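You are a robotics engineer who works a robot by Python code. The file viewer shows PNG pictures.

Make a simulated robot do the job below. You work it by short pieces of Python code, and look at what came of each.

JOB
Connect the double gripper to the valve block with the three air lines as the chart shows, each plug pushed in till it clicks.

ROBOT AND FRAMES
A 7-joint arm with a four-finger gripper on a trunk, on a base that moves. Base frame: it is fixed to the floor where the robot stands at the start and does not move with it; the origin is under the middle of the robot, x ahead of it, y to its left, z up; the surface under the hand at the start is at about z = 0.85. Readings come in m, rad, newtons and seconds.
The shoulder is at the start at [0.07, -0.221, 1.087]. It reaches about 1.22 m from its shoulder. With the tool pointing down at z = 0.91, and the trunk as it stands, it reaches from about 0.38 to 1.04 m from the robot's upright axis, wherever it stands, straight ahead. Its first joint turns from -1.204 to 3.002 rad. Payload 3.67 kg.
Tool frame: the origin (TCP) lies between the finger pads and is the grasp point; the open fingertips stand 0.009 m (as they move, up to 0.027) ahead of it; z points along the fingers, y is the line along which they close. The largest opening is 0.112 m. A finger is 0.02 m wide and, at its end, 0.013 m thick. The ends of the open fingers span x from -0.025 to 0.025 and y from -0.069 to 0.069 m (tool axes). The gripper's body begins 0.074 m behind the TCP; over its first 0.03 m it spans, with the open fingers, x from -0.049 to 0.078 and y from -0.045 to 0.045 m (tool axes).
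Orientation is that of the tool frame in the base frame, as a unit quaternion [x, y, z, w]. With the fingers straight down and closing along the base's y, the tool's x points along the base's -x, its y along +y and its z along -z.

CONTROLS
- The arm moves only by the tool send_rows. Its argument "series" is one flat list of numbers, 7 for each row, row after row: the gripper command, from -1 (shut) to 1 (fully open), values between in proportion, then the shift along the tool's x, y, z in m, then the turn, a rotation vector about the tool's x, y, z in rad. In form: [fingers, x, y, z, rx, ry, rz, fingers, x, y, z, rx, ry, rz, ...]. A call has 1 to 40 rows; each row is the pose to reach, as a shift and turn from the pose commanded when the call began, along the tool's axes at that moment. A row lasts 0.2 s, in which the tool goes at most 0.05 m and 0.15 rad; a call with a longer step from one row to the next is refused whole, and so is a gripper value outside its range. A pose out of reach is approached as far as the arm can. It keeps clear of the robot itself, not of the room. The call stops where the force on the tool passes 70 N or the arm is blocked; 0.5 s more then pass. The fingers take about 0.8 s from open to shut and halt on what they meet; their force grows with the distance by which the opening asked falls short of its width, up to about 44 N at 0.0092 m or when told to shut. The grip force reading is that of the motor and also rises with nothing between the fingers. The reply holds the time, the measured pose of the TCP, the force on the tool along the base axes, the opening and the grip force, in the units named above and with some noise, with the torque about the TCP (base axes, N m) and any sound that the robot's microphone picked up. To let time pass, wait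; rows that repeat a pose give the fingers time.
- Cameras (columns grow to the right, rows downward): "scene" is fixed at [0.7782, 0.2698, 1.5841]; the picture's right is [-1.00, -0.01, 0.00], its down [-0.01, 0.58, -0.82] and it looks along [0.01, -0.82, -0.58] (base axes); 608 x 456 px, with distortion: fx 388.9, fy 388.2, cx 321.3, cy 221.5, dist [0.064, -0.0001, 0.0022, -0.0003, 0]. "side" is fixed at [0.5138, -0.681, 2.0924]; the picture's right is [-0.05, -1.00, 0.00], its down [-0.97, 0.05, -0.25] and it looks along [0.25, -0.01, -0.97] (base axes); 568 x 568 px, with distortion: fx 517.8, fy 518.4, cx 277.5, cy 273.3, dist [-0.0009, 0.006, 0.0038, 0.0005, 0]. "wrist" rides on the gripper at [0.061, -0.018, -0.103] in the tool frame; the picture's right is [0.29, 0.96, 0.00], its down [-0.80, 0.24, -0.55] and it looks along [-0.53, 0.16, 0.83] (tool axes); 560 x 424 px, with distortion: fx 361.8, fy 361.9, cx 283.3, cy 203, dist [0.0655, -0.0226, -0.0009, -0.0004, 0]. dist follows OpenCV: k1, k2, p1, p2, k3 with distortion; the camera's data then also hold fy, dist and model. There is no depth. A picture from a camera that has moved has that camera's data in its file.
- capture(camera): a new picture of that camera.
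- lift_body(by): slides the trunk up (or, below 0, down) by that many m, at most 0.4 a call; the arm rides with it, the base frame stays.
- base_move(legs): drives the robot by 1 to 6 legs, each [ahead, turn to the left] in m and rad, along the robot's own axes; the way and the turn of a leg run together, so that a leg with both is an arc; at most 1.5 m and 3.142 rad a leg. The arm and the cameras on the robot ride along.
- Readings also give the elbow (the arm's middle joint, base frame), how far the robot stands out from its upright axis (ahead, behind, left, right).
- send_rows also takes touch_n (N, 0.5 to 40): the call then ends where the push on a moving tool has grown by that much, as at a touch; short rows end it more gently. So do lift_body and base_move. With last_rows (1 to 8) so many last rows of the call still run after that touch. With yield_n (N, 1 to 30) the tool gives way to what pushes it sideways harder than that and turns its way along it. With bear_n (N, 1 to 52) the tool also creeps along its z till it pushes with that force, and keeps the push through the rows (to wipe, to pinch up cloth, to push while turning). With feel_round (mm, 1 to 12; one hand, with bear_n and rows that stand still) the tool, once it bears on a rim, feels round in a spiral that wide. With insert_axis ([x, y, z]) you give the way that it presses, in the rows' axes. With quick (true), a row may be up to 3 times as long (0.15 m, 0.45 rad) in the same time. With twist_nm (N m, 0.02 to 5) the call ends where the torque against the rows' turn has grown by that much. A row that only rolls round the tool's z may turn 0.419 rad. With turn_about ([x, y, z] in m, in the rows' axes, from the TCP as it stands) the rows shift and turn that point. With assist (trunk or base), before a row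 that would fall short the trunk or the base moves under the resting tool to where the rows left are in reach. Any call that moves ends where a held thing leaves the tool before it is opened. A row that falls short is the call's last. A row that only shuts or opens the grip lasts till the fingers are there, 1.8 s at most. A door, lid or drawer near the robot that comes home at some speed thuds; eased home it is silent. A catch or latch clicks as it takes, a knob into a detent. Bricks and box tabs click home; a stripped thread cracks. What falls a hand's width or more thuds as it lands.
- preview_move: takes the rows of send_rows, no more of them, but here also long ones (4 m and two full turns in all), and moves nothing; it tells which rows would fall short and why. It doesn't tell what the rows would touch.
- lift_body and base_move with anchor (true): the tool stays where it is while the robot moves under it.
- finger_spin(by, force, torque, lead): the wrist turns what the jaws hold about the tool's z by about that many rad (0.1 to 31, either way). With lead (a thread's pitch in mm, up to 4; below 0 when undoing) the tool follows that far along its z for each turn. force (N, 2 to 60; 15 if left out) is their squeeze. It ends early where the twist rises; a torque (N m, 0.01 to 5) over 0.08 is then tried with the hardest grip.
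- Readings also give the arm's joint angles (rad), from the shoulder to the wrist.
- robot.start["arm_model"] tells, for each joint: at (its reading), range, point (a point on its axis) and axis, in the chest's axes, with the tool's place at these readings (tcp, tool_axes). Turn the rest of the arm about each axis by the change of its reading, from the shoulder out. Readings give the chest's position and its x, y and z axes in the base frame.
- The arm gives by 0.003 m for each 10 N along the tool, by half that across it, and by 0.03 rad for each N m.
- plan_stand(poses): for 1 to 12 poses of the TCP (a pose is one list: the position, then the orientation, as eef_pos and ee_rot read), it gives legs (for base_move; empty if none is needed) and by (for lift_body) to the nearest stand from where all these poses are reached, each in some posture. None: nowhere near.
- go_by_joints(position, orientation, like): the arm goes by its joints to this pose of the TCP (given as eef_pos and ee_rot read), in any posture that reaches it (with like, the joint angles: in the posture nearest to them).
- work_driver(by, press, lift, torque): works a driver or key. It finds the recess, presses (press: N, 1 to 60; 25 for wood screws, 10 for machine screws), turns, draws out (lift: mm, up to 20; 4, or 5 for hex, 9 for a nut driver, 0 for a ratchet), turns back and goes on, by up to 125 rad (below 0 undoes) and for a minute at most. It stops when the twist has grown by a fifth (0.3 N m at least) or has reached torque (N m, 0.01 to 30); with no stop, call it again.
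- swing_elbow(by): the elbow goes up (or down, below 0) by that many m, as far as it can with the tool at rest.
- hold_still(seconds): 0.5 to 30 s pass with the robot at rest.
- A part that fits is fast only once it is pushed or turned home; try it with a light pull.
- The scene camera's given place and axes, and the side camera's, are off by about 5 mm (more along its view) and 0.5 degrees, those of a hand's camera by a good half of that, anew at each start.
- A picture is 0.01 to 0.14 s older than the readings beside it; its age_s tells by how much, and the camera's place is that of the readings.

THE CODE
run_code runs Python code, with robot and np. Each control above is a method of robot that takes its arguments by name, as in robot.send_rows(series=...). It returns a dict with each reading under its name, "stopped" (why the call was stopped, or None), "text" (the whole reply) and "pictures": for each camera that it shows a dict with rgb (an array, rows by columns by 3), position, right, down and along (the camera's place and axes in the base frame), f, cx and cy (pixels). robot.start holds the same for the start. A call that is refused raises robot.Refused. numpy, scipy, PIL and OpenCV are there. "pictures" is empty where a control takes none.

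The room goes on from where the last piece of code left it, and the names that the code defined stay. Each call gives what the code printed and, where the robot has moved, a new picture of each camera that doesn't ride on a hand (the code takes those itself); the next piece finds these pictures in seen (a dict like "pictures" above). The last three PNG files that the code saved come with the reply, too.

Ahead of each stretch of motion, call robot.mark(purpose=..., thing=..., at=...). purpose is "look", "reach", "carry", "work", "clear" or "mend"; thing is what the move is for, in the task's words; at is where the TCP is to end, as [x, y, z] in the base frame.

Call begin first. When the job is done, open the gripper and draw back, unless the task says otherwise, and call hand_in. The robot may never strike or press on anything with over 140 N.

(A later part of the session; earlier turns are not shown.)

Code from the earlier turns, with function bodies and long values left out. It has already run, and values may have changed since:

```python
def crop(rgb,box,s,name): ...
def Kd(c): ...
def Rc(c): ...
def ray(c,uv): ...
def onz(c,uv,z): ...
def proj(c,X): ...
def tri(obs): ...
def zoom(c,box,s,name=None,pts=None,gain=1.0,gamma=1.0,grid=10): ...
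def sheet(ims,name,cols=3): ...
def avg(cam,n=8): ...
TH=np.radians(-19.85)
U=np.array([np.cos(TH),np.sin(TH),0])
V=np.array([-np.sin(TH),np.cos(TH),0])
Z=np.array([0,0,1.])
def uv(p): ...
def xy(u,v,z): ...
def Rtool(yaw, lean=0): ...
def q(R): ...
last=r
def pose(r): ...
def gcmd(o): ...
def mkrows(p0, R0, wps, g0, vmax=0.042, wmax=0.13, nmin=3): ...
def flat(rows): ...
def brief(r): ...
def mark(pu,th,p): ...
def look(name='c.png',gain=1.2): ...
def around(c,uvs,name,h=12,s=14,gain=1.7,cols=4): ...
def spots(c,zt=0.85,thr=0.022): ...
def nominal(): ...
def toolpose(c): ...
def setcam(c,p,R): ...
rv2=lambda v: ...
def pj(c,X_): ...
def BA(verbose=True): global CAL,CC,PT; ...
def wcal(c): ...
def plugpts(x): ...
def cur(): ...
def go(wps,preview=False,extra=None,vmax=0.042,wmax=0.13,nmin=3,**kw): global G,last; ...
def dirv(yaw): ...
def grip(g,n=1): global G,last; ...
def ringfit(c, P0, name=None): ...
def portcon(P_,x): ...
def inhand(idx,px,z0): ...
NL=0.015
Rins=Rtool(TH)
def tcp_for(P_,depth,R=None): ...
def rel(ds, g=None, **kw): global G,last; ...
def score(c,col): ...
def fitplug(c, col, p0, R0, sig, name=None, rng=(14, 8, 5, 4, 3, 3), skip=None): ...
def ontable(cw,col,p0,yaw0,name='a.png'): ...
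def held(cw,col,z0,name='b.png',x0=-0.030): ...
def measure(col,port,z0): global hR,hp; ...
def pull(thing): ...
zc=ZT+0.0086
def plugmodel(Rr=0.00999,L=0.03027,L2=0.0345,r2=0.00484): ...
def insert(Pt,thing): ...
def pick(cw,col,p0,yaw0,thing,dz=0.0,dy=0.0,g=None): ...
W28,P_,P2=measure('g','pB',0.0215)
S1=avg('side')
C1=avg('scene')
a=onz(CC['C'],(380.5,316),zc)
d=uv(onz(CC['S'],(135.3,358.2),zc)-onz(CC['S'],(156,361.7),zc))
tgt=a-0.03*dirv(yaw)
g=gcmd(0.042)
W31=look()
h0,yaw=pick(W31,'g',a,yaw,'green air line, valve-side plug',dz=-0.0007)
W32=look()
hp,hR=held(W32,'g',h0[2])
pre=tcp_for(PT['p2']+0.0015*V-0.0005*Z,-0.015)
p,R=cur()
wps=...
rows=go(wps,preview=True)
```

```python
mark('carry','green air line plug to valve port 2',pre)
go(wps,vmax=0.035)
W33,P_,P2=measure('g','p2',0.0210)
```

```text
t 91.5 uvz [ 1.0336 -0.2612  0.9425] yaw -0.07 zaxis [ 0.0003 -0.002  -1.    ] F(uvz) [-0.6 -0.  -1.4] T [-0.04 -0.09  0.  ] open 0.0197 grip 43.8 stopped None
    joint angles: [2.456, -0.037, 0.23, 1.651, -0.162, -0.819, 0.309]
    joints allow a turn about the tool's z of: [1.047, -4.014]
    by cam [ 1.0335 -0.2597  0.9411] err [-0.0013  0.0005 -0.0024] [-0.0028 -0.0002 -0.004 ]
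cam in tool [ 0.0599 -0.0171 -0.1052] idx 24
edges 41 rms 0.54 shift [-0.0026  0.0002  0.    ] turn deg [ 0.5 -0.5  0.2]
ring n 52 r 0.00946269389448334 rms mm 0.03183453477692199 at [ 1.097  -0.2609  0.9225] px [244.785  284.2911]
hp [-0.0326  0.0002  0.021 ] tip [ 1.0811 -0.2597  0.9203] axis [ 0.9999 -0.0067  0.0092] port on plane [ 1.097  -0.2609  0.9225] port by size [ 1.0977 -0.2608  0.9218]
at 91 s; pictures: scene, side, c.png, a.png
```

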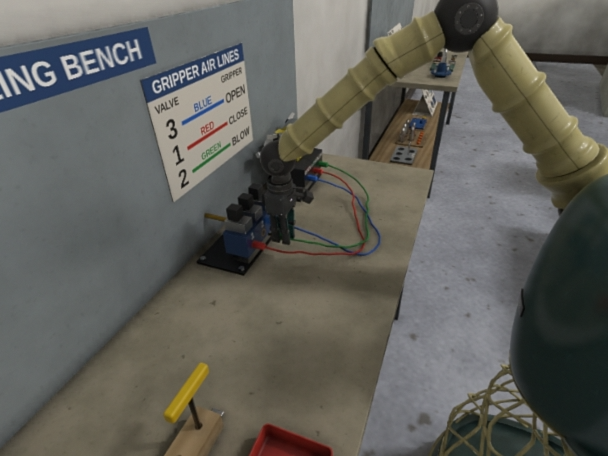

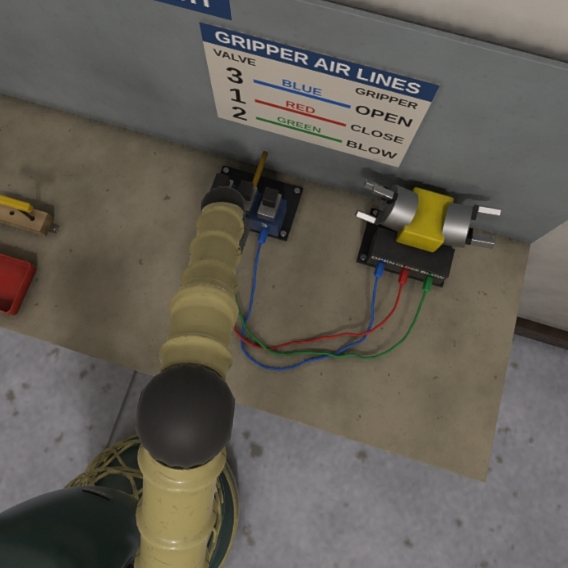

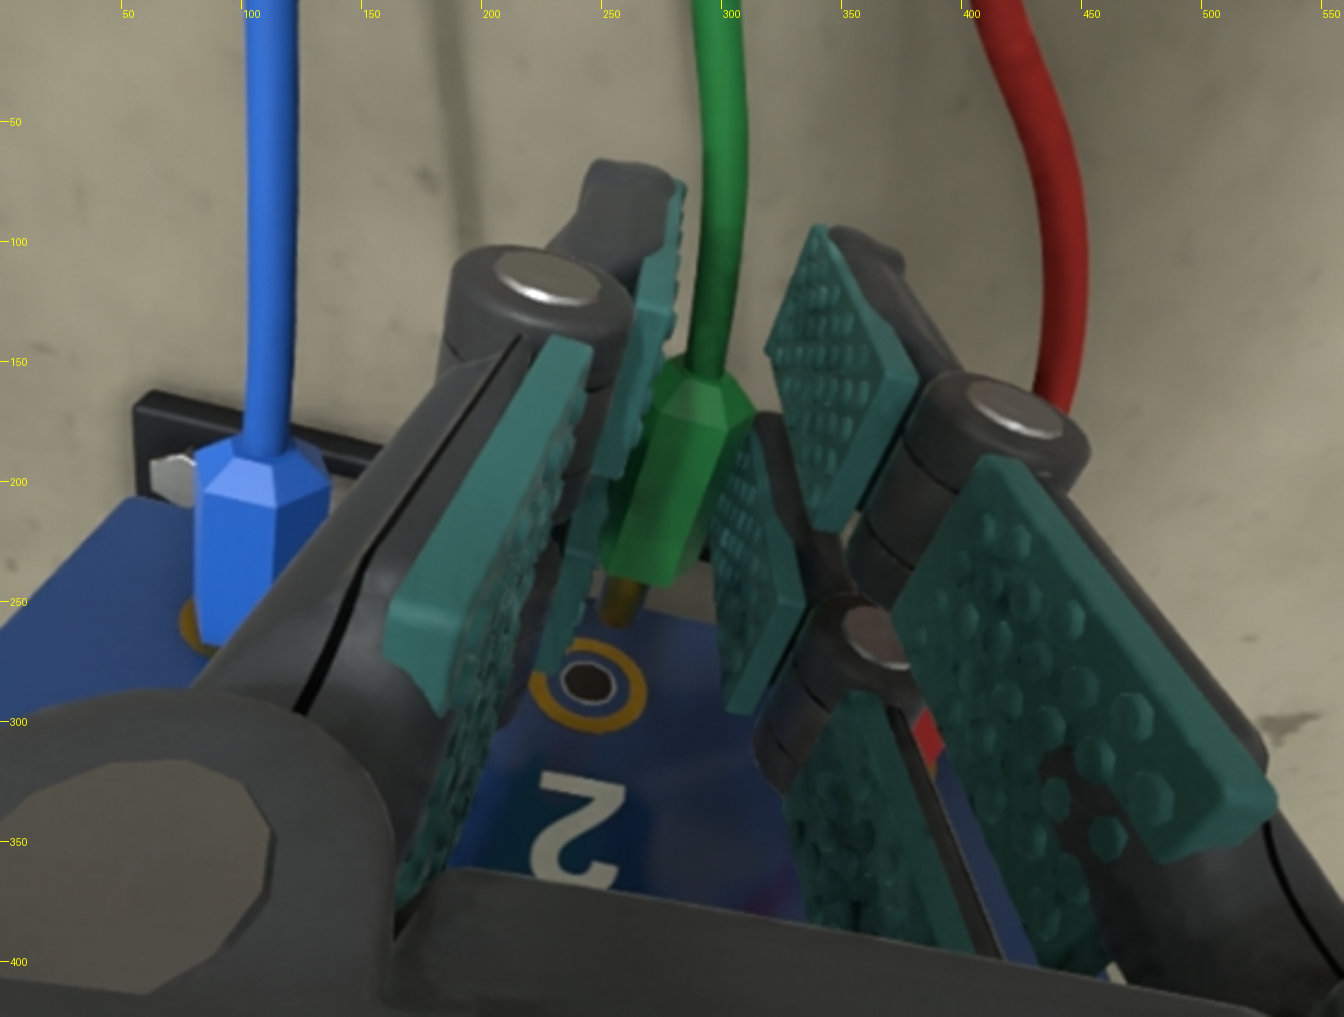

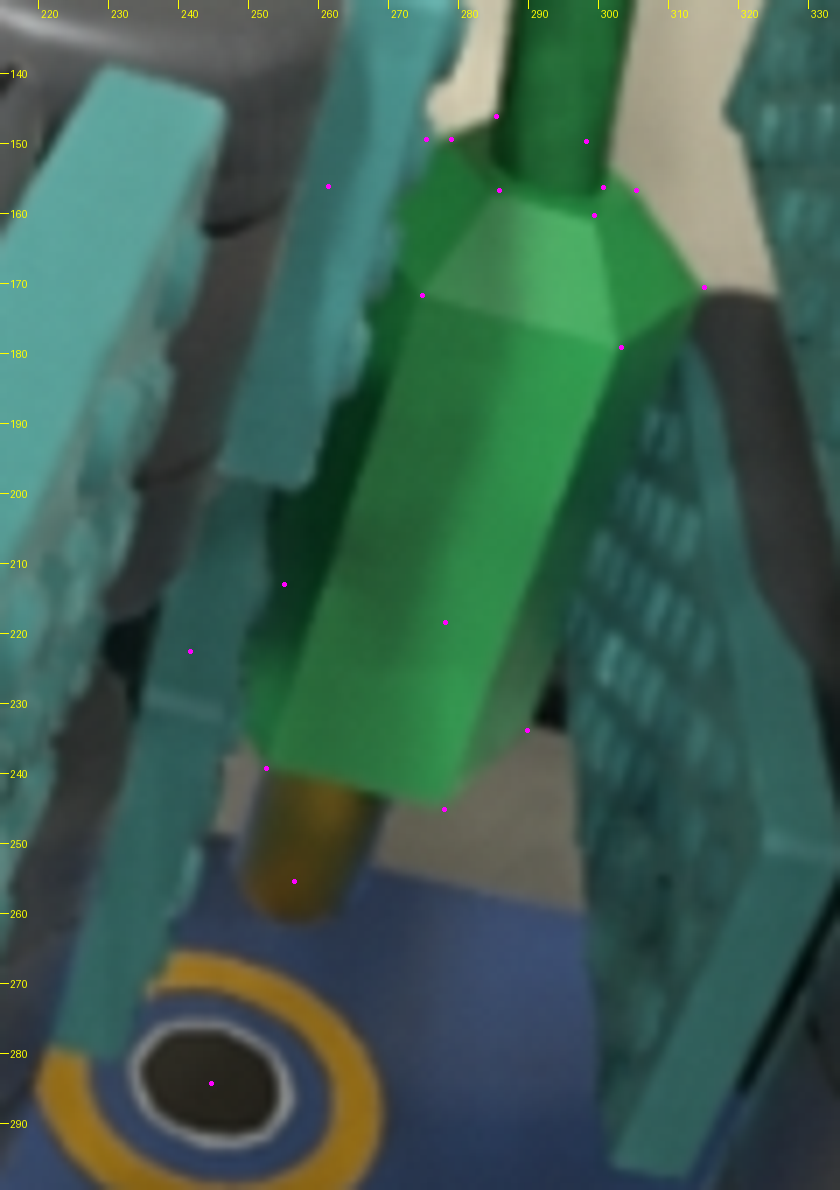

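```python
hp,hR=inhand([0,1,3,4,5,7,8,9],np.array([(252,238.7),(277.5,244.7),(289.6,233.5),(274.6,171.4),(303,179.2),(314.7,170.8),(285.7,156.8),(299.3,160.4)]),0.0211)
p,R=cur(); print('tip',uv(p+R@(hp+hR@[-NL,0,0])))
assert np.linalg.norm(hp-[-0.0324,0,0.0211])<0.001
W34=insert(0.5*P_+0.5*P2-0.0001*Z,'green air line plug into valve port 2')
if 'snap' in last['text']:
    W35=pull('green plug in valve port 2')
    zoom(W35,(0,0,560,424),2.4,'c.png',gain=1.3,grid=50)
```

```text
in hand [-0.0326  0.0001  0.0213] deg [ 0.1213 -0.06    0.3831] res [ 0.2  0.1 -0.2  0.  -0.2  0.1  0.   0.3 -0.2 -0.   0.5 -0.3 -0.1 -0.3 -0.2  0.   0.3  0.2  0.3]
tip [ 1.0811 -0.2599  0.9199]
t 94.5 uvz [ 1.0646 -0.2619  0.9442] yaw -0.07 zaxis [-0.0118 -0.0021 -0.9999] F(uvz) [-11.4   0.   -2.5] T [-0.02  0.27 -0.04] open 0.0197 grip 43.6 stopped None
    joint angles: [2.405, -0.038, 0.225, 1.546, -0.161, -0.883, 0.291]
    joints allow a turn about the tool's z of: [1.222, -3.84]
    heard: snap
    by cam [ 1.0651 -0.2595  0.9442] err [-0.0037  0.0014  0.0009] [-0.0001  0.0096 -0.0008]
t 95.1 uvz [ 1.0644 -0.2618  0.9438] yaw -0.07 zaxis [ 0.0023 -0.0016 -1.    ] F(uvz) [ 6.9  0.3 -3.1] T [ 0.03 -0.02  0.05] open 0.0197 grip 43.7 stopped None
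    joint angles: [2.412, -0.038, 0.223, 1.559, -0.161, -0.866, 0.295]
    joints allow a turn about the tool's z of: [1.222, -3.84]
    by cam [ 1.0645 -0.2601  0.943 ] moved [-0.0006 -0.0007 -0.0012]
at 95 s; pictures: scene, side, a.png, c.png
```

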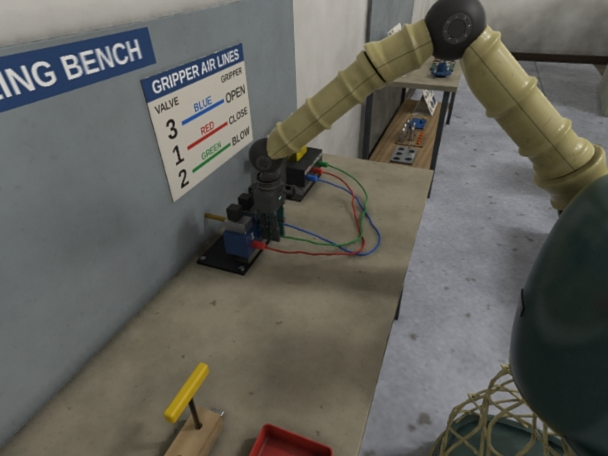

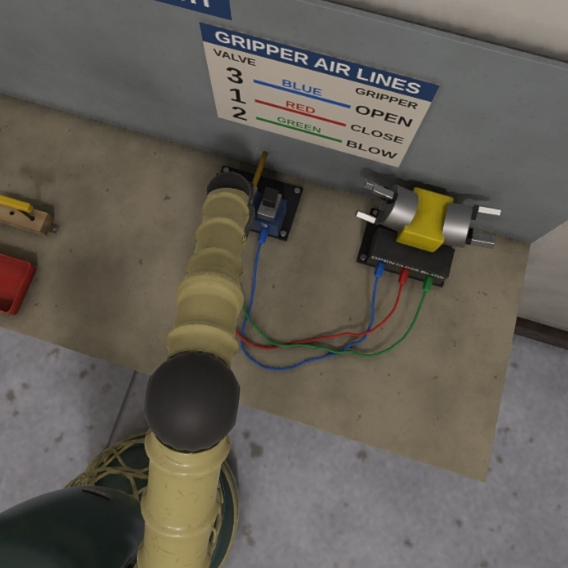

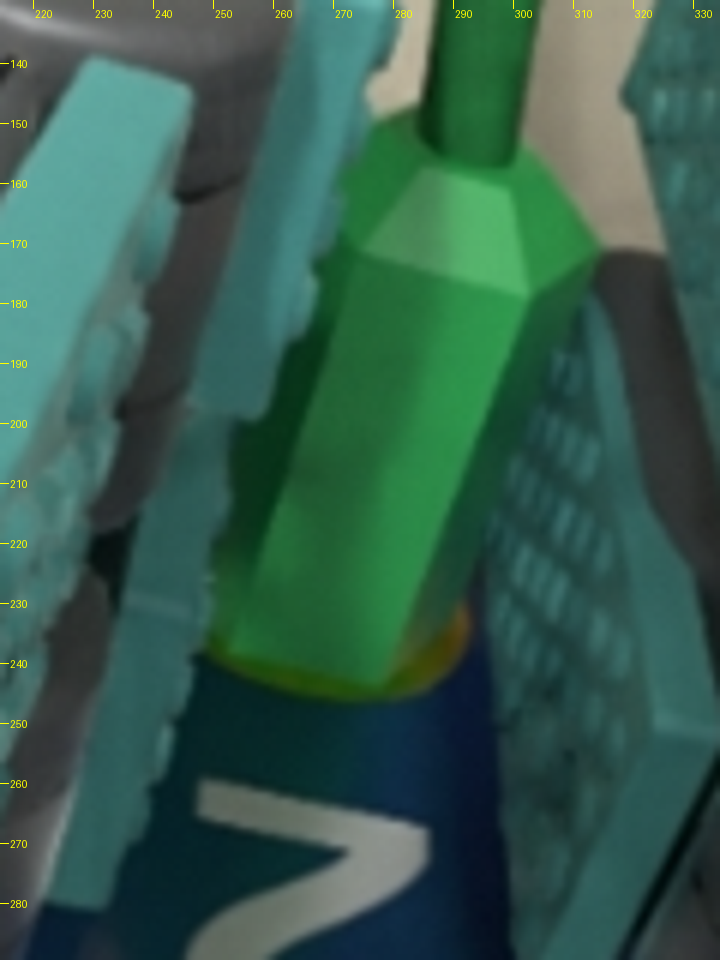

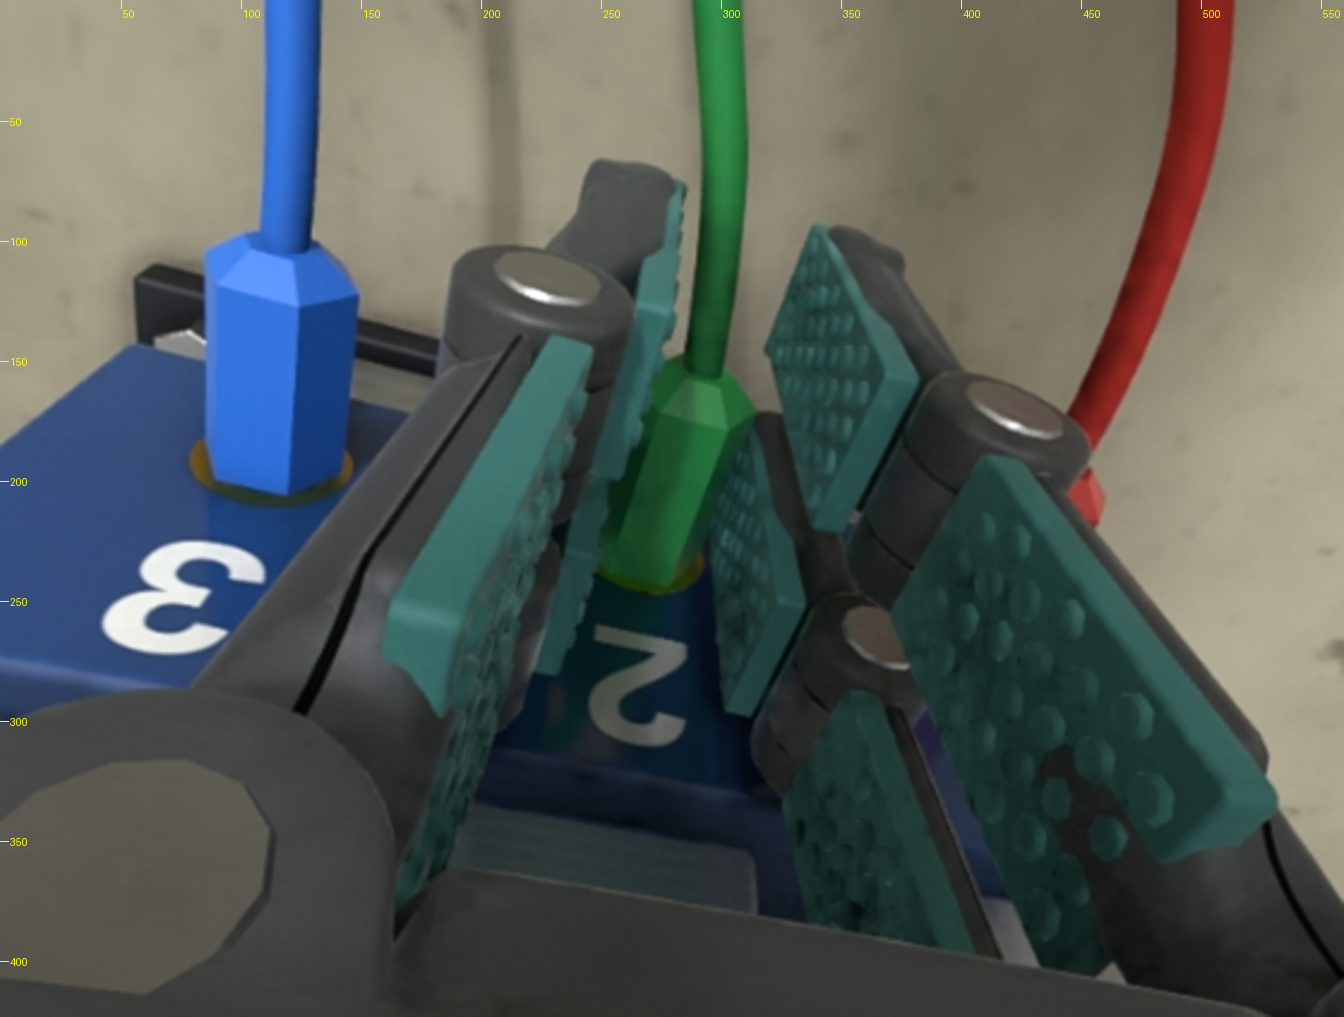

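```python
g=gcmd(0.040); end=xy(0.90,-0.40,1.20)
mark('clear','green plug in valve port 2',end)
grip(g)
p,R=cur()
go([(p+0.05*Z-0.012*U,Rtool(TH),g),(end,Rtool(TH),1.0)])
W36=look()
S2=avg('side');C2=avg('scene')
zoom(C2,(190,130,400,290),6,'a.png',gain=1.5)
zoom(S2,(190,180,470,390),5,'b.png',gain=1.5)
```

```text
t 96.5 uvz [ 1.0632 -0.2617  0.9438] yaw -0.07 zaxis [ 0.0003 -0.002  -1.    ] F(uvz) [-0.3 -0.5 -0.7] T [-0.04 -0.04  0.03] open 0.0394 grip 0.1 stopped None
    mean force: [-0.27, -0.73, -0.57]
    joint angles: [2.41, -0.038, 0.223, 1.555, -0.161, -0.867, 0.295]
    joints allow a turn about the tool's z of: [1.222, -3.84]
t 99.3 uvz [ 0.8987 -0.4022  1.2028] yaw 0.27 zaxis [-0.0007  0.0039 -1.    ] F(uvz) [0.  0.5 0.1] T [-0.    0.01  0.  ] open 0.1116 grip 0.1 stopped None
    joint angles: [2.946, 0.175, 0.14, 1.815, -0.209, -1.162, 0.178]
    joints allow a turn about the tool's z of: [1.745, -3.84]
    by cam [ 0.8994 -0.4012  1.2018] err [-0.0006 -0.0012  0.0018] [ 0.0046 -0.0013  0.0056]
cam in tool [ 0.059  -0.0181 -0.1055] idx 25
at 99 s; pictures: scene, side, c.png, a.png, b.png
```

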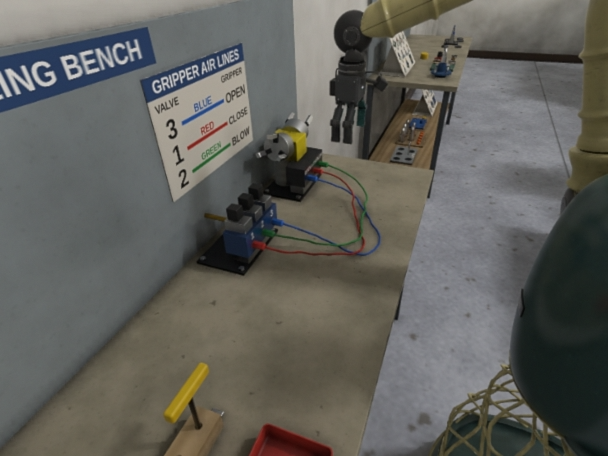

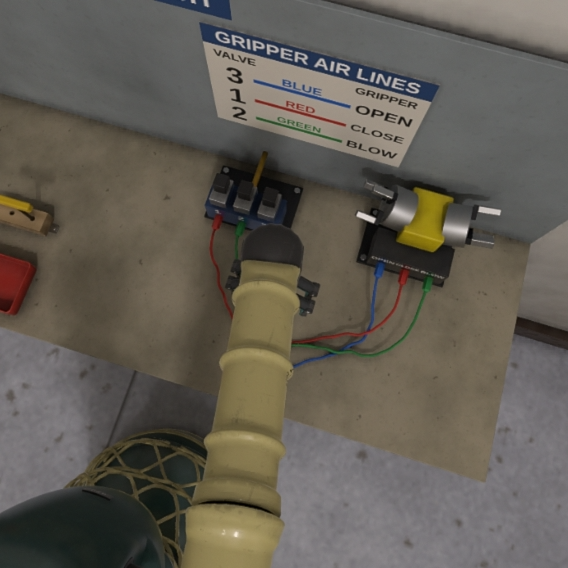

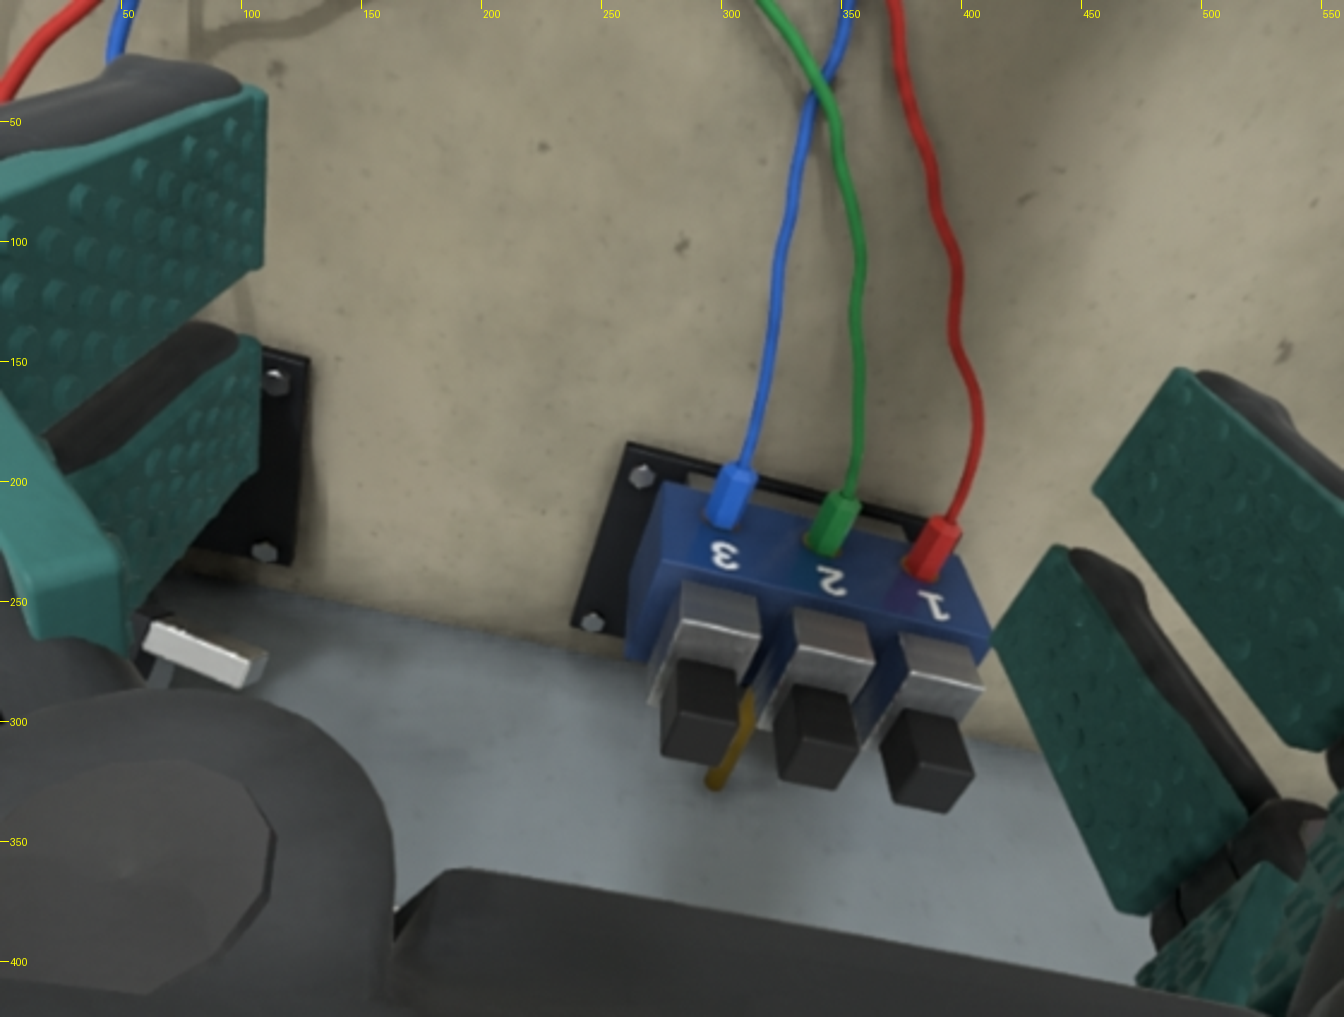

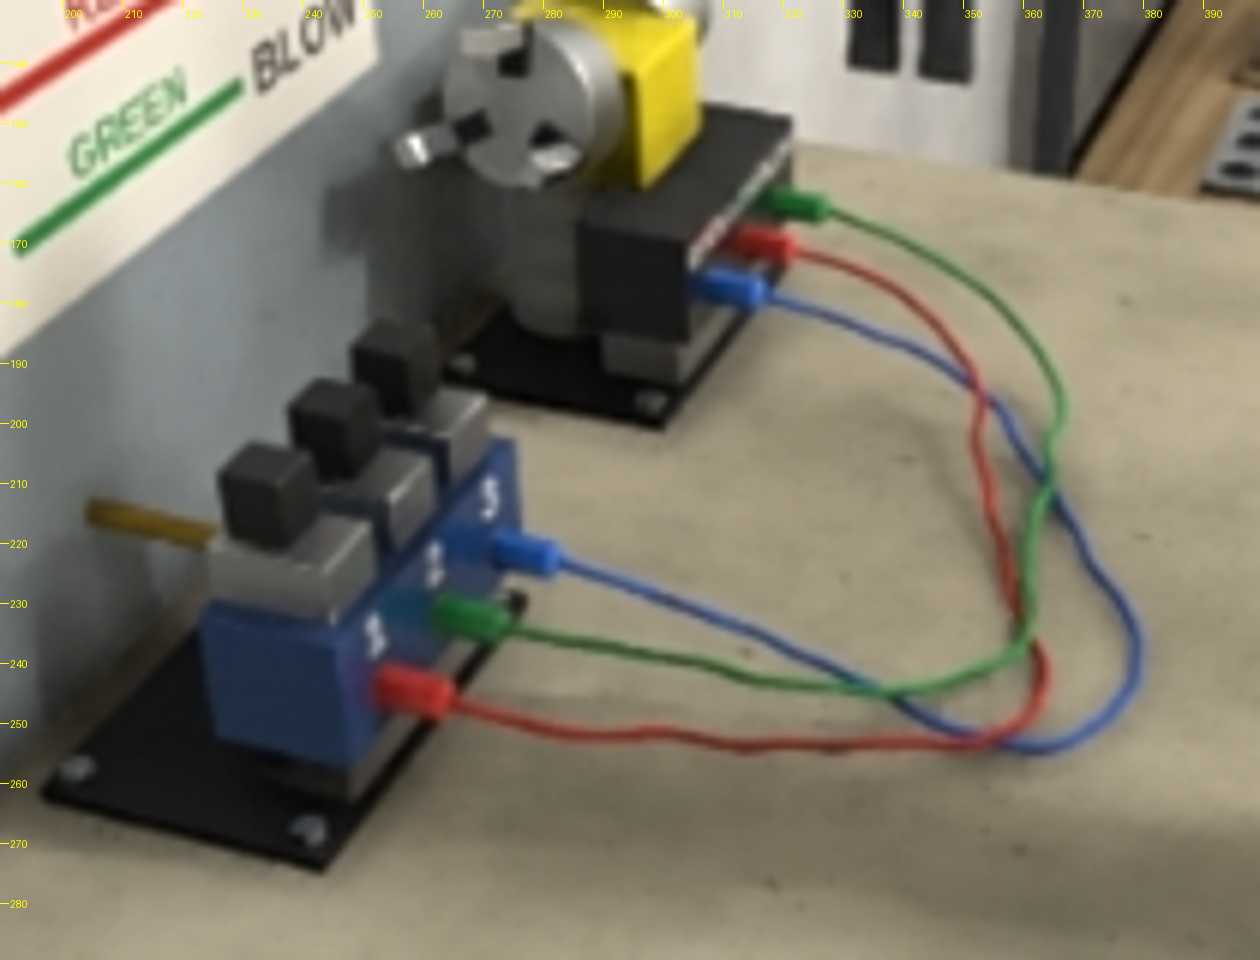

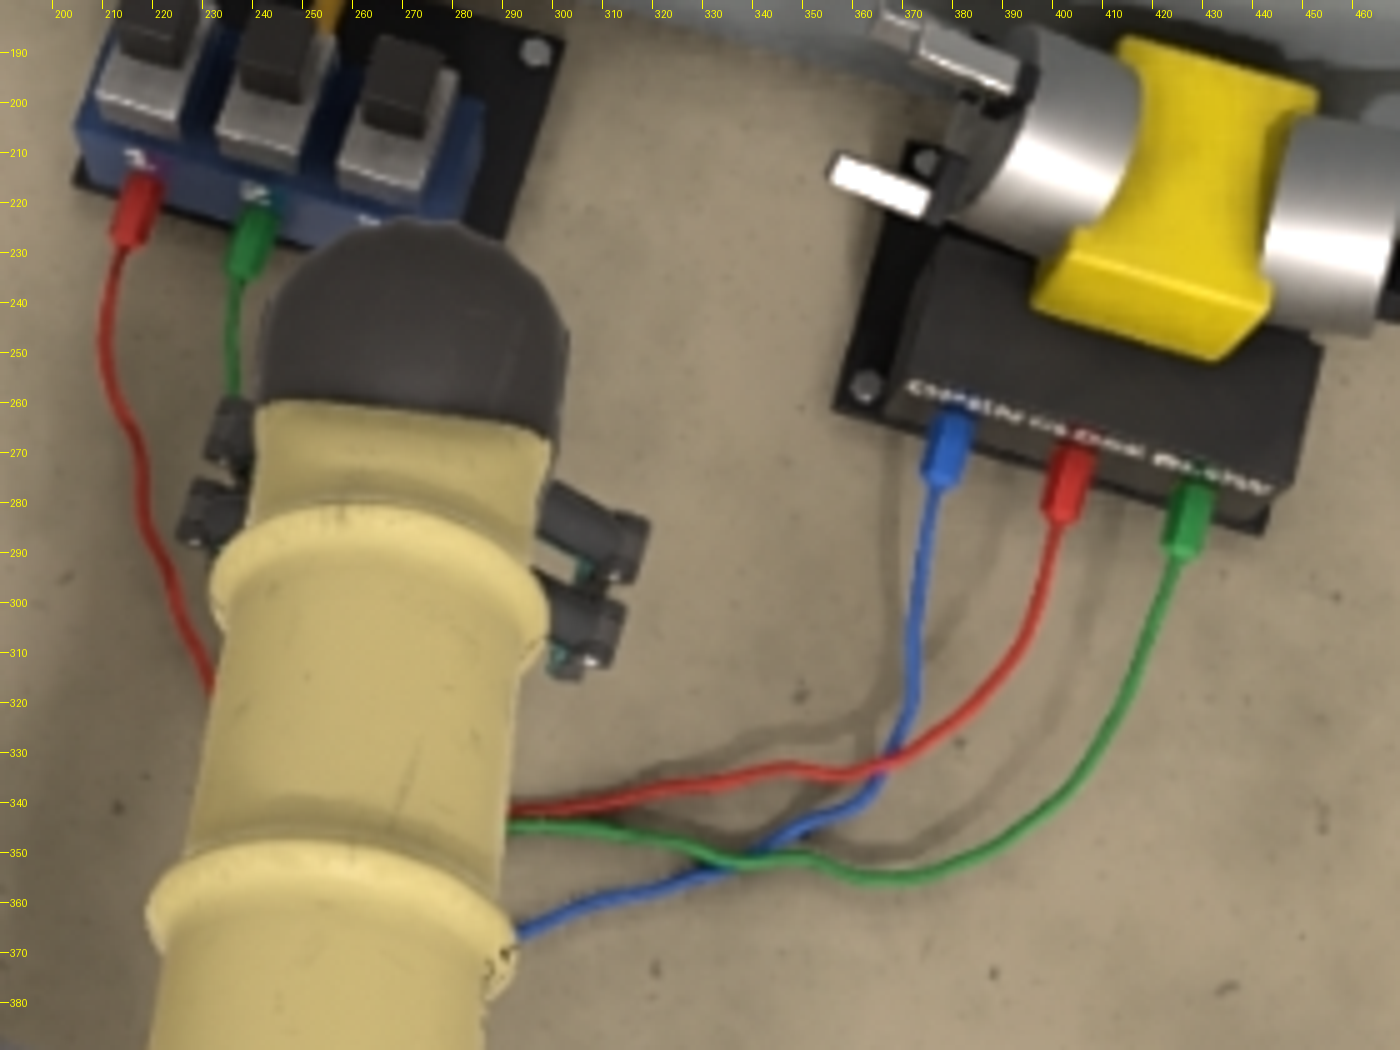

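Request:
hand_in()

```text
Handed in.
```

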